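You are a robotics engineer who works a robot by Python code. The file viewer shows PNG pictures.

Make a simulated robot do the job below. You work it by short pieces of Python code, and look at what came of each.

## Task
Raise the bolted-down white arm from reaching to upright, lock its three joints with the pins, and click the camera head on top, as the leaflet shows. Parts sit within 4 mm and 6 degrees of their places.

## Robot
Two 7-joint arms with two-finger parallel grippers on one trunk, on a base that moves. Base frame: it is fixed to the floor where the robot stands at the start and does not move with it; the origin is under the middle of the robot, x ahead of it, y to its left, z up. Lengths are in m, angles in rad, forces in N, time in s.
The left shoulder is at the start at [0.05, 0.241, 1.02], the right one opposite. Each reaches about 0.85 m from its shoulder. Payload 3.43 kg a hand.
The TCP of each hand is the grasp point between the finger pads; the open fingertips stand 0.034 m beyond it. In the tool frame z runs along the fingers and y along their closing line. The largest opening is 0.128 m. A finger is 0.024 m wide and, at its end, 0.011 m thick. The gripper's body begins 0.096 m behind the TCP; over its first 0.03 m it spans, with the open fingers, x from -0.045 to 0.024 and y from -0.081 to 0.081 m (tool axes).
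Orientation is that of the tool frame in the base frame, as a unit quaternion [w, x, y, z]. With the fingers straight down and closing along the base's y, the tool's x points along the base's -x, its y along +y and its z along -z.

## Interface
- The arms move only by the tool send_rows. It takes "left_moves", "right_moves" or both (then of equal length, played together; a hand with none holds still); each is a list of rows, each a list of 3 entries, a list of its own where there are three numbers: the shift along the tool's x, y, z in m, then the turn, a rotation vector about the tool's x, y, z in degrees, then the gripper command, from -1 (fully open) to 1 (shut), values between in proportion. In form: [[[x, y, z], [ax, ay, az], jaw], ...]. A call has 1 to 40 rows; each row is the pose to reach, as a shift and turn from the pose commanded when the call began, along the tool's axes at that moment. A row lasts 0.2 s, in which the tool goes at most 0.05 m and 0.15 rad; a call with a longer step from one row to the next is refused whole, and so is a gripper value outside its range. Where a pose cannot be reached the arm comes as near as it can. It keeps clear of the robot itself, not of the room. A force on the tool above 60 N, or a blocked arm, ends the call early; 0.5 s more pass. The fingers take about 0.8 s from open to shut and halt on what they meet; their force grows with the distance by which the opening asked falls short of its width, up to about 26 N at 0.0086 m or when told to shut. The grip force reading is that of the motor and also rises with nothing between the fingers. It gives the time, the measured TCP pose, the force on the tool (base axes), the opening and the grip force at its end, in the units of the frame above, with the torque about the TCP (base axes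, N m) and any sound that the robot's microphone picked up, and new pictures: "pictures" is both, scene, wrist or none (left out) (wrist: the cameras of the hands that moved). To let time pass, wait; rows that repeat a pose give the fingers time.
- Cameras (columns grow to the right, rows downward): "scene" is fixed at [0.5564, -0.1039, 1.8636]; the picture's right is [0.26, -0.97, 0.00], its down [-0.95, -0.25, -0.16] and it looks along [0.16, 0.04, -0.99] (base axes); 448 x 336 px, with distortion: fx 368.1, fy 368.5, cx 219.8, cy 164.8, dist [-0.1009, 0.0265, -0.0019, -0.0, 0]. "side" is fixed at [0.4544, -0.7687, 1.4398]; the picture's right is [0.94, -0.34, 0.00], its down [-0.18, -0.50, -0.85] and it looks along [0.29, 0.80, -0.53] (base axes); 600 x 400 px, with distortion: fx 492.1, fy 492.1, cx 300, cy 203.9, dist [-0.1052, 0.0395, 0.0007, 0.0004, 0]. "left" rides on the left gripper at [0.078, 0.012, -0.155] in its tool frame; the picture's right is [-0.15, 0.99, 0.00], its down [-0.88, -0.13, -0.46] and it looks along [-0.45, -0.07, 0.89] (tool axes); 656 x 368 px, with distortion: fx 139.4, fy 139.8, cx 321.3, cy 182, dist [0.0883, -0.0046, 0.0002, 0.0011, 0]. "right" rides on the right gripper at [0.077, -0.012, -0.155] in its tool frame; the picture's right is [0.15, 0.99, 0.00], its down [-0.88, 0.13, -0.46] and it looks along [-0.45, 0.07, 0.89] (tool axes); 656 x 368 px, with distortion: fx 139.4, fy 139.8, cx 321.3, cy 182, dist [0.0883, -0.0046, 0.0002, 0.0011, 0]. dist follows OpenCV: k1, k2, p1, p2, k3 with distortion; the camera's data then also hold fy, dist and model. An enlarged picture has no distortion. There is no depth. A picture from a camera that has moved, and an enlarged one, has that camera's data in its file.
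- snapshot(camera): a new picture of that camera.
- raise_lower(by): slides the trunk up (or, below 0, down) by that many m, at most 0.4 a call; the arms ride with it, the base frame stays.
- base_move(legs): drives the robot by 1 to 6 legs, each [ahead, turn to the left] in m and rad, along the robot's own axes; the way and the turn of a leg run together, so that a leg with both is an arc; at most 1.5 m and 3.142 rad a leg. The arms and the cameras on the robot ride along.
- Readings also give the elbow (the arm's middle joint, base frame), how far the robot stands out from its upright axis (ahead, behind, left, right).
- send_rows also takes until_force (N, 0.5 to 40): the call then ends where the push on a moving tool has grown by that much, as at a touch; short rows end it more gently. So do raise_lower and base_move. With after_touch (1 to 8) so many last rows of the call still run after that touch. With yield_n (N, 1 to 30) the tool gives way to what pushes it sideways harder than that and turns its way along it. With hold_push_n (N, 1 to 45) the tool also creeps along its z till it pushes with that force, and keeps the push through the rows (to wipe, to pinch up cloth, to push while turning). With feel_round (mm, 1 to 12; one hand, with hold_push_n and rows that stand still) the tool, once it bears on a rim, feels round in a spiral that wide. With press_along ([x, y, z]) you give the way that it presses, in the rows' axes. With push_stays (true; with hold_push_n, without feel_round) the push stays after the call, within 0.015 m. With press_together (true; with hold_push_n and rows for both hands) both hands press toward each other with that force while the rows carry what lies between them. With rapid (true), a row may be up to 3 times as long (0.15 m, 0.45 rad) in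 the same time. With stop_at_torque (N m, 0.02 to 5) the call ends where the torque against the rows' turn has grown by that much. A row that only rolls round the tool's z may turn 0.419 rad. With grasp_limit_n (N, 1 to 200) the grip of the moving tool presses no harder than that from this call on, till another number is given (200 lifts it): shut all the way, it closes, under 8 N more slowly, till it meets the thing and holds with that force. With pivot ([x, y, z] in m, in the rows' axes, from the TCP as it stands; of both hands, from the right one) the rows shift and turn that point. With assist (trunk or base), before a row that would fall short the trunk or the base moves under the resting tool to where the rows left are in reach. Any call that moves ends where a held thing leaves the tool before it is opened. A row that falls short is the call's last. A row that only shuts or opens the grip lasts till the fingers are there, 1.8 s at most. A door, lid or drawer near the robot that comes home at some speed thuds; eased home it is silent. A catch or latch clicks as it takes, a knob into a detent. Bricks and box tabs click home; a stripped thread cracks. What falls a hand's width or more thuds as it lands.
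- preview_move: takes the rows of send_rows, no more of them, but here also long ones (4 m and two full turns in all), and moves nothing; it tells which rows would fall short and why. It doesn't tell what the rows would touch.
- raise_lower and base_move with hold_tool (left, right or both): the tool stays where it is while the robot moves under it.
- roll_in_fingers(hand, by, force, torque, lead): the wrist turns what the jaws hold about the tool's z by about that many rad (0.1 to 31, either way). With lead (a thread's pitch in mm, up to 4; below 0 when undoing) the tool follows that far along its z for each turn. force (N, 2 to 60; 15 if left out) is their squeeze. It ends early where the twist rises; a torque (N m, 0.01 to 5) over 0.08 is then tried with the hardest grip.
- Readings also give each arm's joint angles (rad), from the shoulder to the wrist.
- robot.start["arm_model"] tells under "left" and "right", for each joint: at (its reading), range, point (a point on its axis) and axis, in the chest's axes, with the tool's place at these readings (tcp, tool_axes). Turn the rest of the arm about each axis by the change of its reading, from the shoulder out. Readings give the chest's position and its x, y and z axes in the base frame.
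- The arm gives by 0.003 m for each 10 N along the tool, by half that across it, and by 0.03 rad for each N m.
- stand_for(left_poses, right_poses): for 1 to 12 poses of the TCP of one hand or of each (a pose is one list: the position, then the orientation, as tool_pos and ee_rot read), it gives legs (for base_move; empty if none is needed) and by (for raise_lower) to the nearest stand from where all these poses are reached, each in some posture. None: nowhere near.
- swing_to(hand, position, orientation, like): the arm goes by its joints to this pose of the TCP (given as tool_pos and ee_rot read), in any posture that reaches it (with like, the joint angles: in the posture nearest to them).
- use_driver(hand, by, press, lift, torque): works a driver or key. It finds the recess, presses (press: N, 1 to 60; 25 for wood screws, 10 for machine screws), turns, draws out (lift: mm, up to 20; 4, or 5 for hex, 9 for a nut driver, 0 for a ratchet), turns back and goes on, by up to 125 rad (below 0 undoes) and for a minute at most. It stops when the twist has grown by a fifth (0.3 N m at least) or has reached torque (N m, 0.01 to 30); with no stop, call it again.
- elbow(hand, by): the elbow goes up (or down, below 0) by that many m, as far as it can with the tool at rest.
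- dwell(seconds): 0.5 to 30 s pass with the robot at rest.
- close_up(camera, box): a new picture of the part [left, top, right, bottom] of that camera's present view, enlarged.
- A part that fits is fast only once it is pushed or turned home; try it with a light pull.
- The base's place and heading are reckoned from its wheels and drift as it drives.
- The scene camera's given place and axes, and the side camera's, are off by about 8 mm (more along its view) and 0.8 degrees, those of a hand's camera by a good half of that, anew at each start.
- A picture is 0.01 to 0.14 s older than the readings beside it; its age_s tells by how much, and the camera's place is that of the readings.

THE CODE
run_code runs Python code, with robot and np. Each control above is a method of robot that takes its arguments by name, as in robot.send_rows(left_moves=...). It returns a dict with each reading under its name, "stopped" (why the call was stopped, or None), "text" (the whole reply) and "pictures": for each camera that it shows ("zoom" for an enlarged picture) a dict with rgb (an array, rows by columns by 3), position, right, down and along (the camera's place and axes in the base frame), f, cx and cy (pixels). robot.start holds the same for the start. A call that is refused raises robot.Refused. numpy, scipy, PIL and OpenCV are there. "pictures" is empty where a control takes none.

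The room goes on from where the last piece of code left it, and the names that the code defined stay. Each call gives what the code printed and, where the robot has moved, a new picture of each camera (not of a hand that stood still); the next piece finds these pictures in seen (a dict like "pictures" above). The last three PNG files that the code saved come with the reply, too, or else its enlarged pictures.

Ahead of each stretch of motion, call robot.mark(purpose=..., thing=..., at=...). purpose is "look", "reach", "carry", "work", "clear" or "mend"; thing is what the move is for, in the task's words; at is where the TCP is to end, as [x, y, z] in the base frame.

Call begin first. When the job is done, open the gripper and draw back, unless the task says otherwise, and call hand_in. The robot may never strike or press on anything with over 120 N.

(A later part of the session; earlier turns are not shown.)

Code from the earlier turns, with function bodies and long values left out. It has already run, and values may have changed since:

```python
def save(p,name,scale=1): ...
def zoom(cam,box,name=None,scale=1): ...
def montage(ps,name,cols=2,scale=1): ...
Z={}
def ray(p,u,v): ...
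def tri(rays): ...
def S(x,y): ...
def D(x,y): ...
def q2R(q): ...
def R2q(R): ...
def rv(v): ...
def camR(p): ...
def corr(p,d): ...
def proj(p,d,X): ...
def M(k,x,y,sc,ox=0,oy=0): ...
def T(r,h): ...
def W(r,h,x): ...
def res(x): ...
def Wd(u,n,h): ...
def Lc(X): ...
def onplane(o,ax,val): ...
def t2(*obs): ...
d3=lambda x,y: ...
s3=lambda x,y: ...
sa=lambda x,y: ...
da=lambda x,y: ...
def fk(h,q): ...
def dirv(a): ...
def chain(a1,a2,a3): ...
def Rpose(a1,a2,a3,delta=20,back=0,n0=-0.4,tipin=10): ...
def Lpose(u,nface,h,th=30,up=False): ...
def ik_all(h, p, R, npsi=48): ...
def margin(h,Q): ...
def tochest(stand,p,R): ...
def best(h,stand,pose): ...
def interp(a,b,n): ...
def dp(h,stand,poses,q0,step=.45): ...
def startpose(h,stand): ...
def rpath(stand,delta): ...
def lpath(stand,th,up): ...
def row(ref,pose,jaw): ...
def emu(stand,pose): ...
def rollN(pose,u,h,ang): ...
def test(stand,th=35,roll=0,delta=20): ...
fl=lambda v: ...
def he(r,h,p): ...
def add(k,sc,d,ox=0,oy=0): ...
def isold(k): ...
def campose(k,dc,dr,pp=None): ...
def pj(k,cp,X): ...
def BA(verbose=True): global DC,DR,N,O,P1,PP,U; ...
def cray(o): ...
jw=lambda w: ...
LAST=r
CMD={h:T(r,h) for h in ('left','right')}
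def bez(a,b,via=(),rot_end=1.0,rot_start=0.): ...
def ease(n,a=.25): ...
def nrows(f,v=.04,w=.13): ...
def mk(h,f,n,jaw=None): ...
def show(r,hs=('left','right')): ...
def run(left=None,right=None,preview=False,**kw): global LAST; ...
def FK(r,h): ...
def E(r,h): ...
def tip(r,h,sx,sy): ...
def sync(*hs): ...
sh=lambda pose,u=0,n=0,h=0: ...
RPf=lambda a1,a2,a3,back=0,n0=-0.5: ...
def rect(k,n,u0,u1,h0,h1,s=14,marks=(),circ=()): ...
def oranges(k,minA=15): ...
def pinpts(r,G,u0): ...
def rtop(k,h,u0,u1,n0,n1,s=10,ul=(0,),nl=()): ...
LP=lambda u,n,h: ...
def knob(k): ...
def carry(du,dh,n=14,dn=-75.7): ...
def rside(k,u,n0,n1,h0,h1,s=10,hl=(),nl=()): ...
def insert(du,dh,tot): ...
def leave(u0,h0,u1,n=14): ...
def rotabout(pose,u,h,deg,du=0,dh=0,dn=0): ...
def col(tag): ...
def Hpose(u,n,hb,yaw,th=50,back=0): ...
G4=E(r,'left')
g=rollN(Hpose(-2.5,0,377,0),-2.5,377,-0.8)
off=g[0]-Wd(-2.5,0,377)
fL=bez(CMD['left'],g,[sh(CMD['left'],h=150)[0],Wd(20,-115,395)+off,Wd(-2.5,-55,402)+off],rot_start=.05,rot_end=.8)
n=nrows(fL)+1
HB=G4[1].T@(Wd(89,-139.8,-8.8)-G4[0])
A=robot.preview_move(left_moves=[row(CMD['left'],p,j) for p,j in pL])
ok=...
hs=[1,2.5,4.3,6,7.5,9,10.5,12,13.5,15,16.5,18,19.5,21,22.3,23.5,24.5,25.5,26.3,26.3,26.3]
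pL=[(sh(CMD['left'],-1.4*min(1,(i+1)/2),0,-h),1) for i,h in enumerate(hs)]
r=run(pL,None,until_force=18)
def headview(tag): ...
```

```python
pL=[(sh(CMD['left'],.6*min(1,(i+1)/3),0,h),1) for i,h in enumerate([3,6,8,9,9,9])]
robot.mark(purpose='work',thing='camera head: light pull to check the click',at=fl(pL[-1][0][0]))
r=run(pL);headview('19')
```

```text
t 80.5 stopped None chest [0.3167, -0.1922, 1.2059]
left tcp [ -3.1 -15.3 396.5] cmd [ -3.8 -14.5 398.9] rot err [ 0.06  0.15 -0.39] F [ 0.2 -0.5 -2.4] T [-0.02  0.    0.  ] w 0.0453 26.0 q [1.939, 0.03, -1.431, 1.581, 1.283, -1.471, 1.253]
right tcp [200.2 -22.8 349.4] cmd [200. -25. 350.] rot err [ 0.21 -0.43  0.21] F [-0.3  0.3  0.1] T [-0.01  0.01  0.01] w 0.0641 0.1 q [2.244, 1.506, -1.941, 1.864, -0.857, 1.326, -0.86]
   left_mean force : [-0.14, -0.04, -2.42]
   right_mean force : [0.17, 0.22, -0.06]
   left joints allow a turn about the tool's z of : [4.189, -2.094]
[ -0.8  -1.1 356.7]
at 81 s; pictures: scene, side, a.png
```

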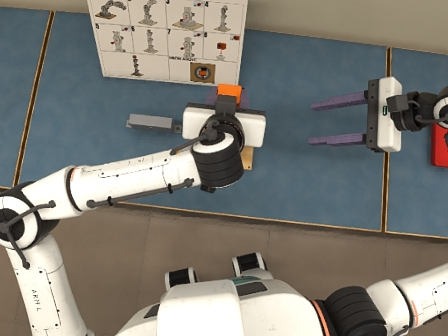

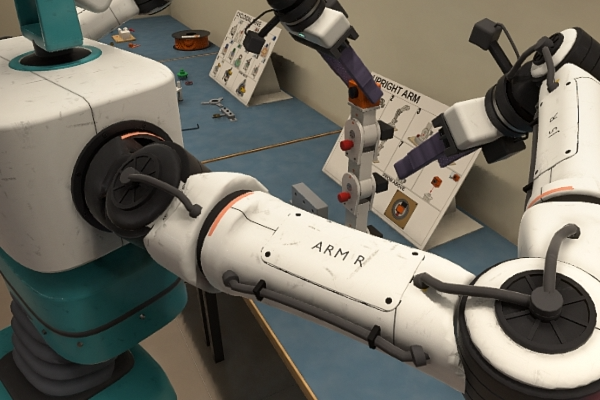

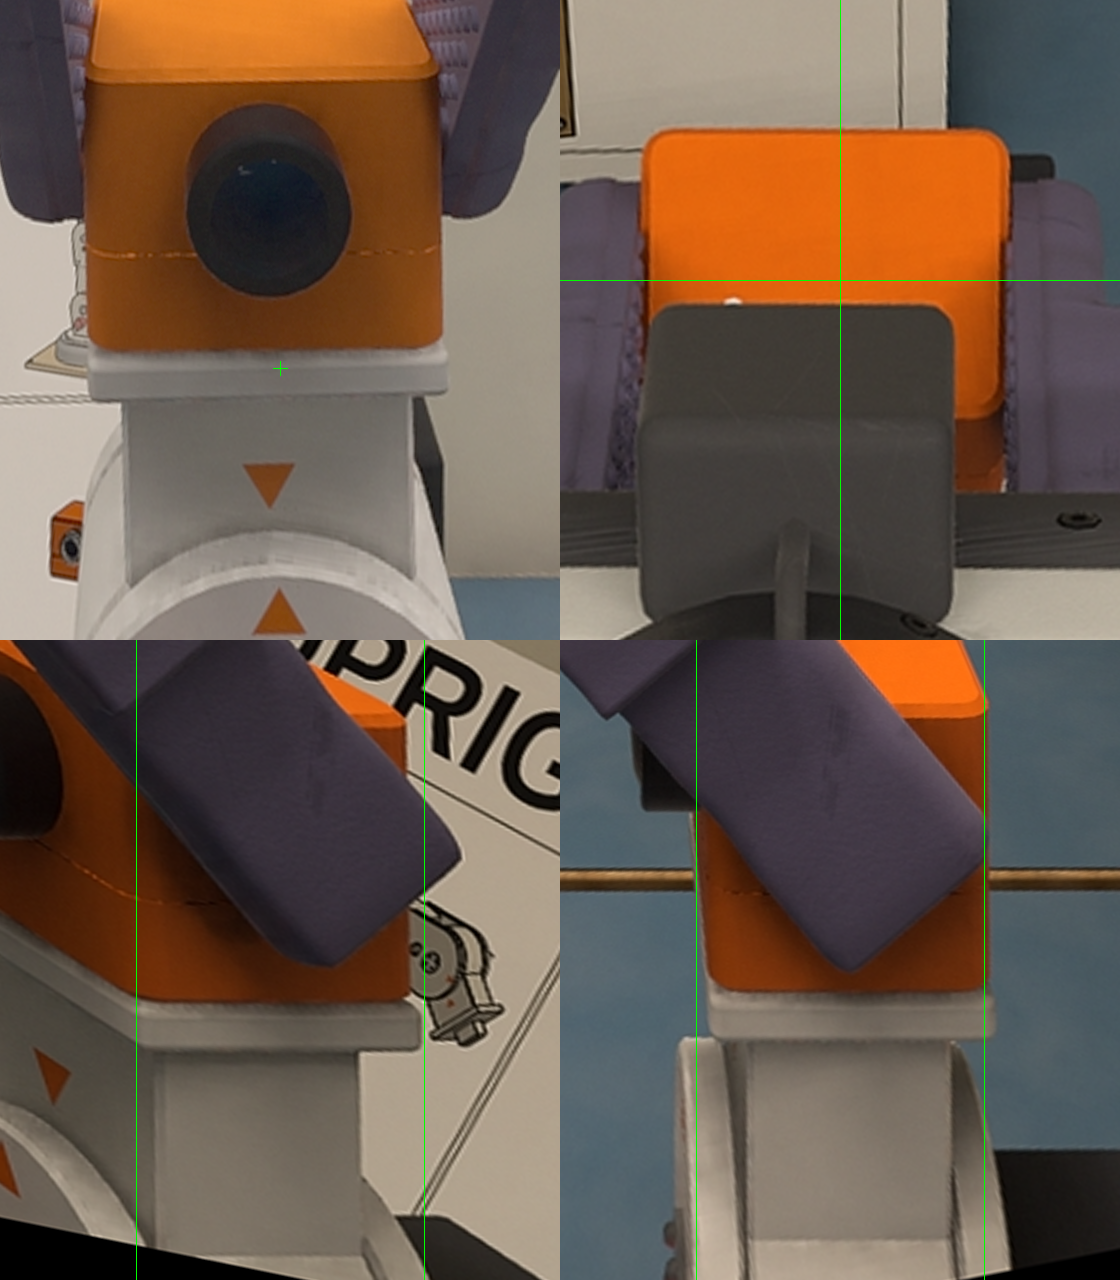

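```python
a=sh(CMD['left'],0,0,-1.3);g=sh(a,-150,-110,15)
fL=bez(a,g,[sh(a,0,-45,20)[0],sh(a,0,-100,25)[0]])
pL=[(a,jw(80))]*3+[(fL(s),jw(80+48*s)) for s in ease(10)]
print([Lc(p[0]+p[1]@[-.012,0,.034]) for p,j in pL])
A=robot.preview_move(left_moves=[row(CMD['left'],p,j) for p,j in pL]);print(A['text'])
if 'every row' in A['text']:
    robot.mark(purpose='clear',thing='camera head',at=fl(g[0]))
    r=run(pL)
    Z['s_20']=zoom('scene',[185,76,290,160]);Z['l20']=zoom('left',[110,10,330,200]);Z['d_20']=zoom('side',[300,75,440,235]);Z['r20']=zoom('right',[270,25,410,190])
    montage([rtop('s_20',h,-30,30,-50,25,6,(0,),(n,)) for h,n in ((59.6,-39.5),(179.6,-39.5),(284.4,-39.5),(388,0))],'a.png',4)
    montage([rect('l20',-20,-70,70,20,410,3,[(0,77.6),(0,197.6),(0,302.6),(0,354)])],'b.png',1)
    montage([Z['d_20'],Z['r20']],'c.png',2,1.5)
```

```text
[array([ -3.6,  16.6, 379.3]), array([ -3.6,  16.6, 379.3]), array([ -3.6,  16.6, 379.3]), array([ -3.6,  13. , 380.9]), array([ -3.8,   1.9, 385.2]), array([ -5.5, -15.9, 390.9]), array([-11. , -34.2, 395.3]), array([-22.3, -51.5, 398.1]), array([-41.7, -67. , 399.3]), array([-71.2, -79.8, 398.9]), array([-110.5,  -88.7,  397. ]), array([-141.9,  -92.5,  395.1]), array([-153.6,  -93.4,  394.3])]
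every row is in reach
t 83.7 stopped None chest [0.3167, -0.1923, 1.2054]
left tcp [-150.1 -126.3  410.2] cmd [-153.8 -124.5  412.6] rot err [ 0.04 -0.15 -0.25] F [0.  0.1 0.3] T [ 0.01 -0.01  0.01] w 0.1274 0.1 q [1.934, 0.604, -1.285, 2.149, 1.436, -1.567, 1.237]
right tcp [200.4 -22.9 349.1] cmd [200. -25. 350.] rot err [ 0.21 -0.43  0.21] F [-1.   0.3 -0.3] T [-0.02  0.03 -0.02] w 0.0641 0.1 q [2.244, 1.506, -1.941, 1.864, -0.857, 1.326, -0.86]
   left joints allow a turn about the tool's z of : [4.189, -1.745]
at 84 s; pictures: scene, left, side, a.png, b.png, c.png
```

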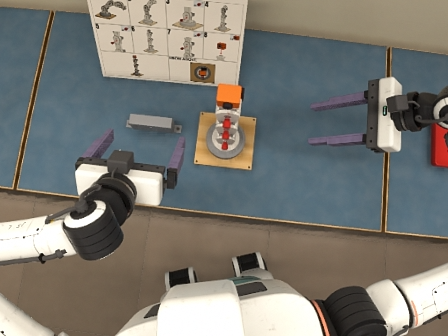

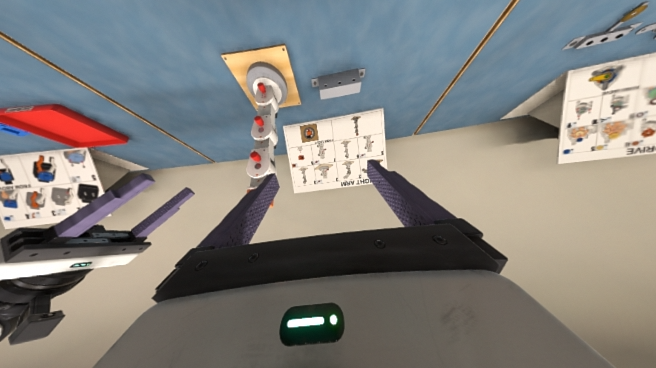

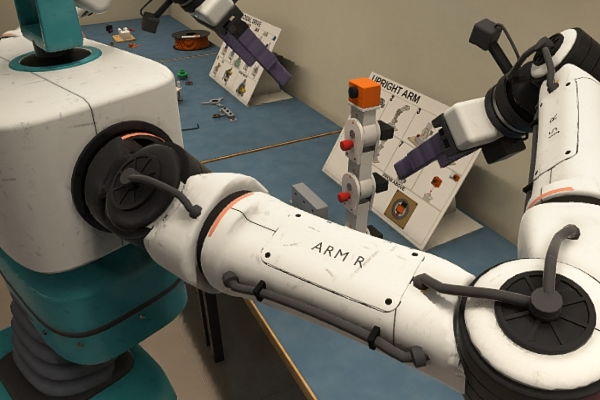

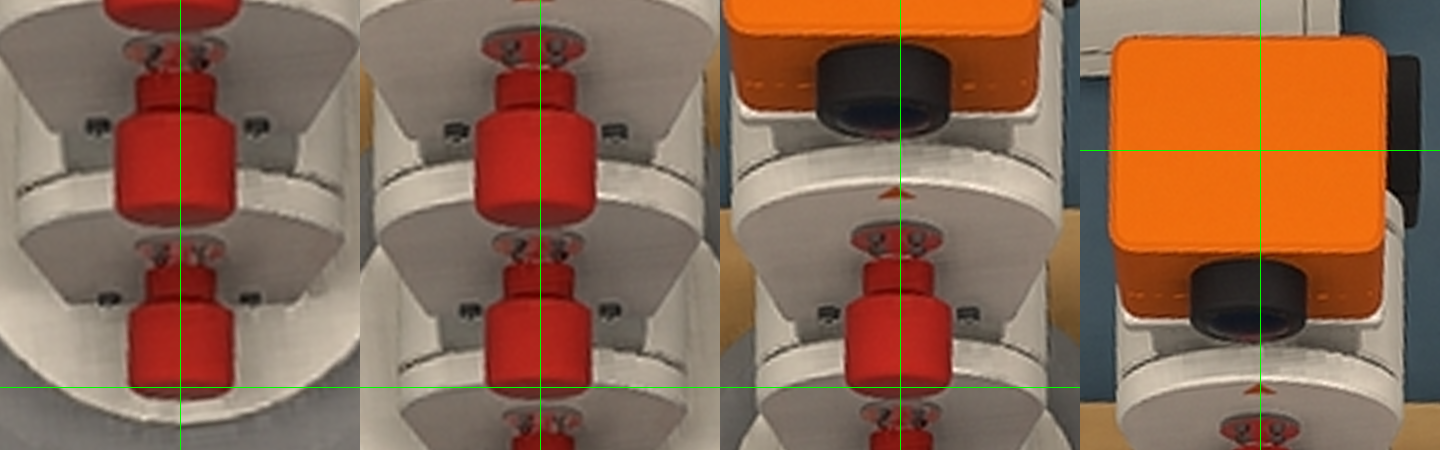

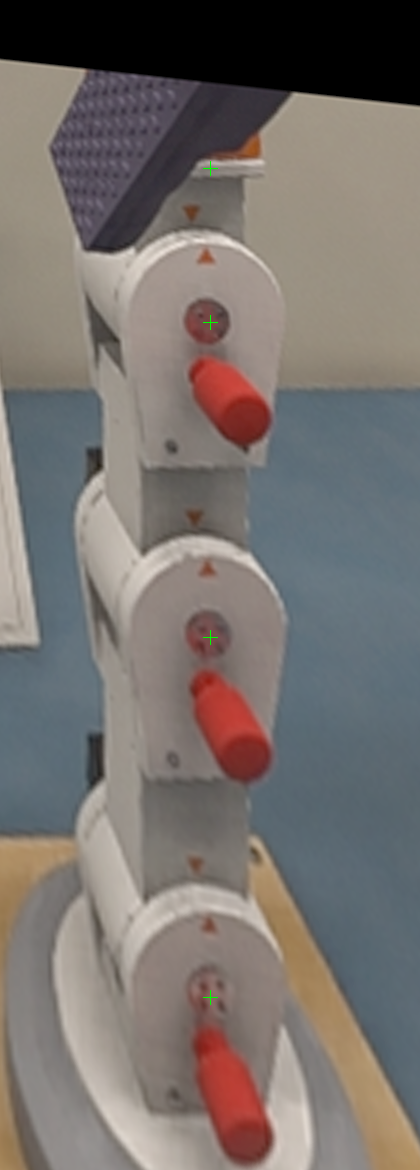

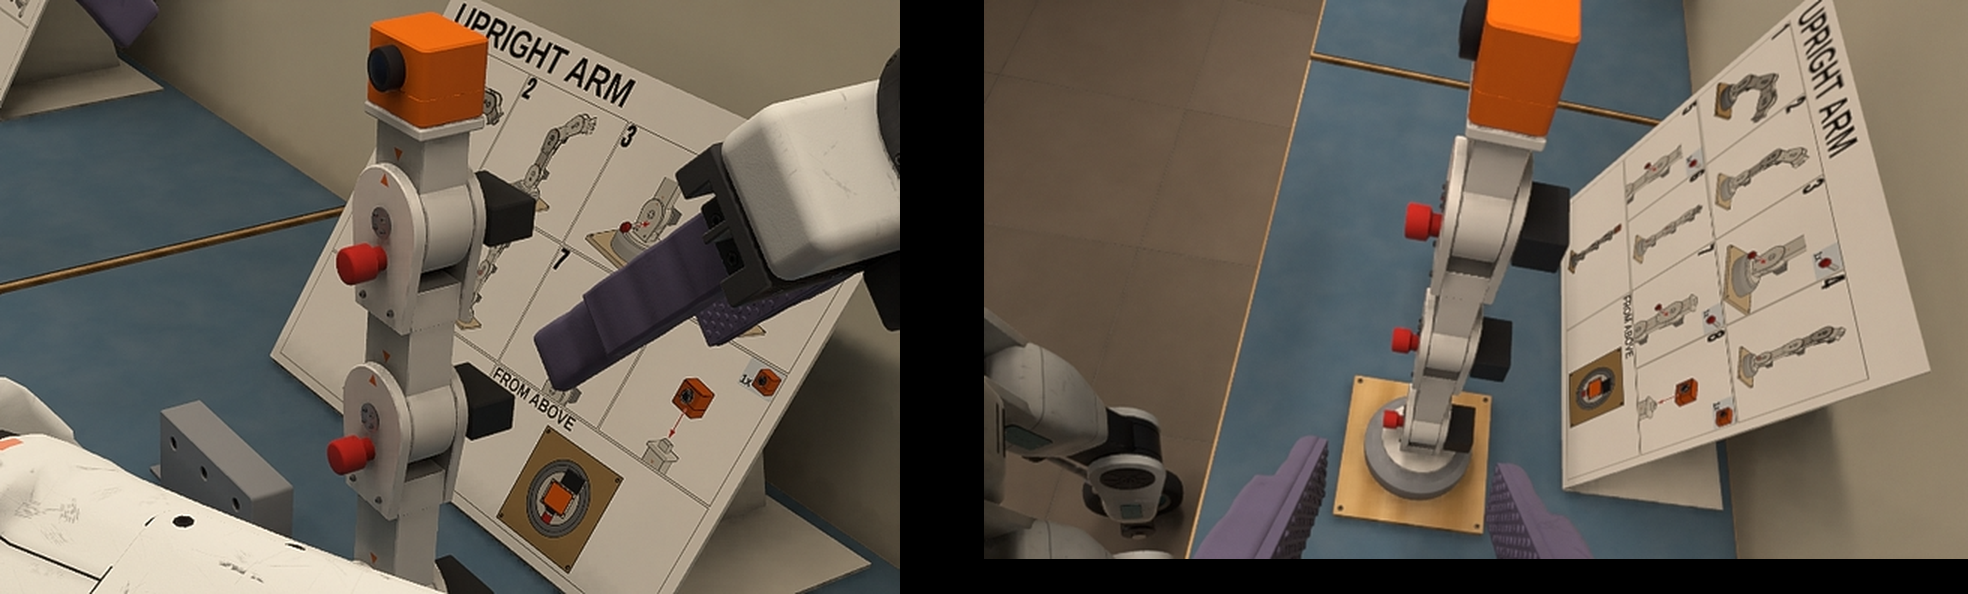

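Request:
hand_in()

```text
Handed in.
```

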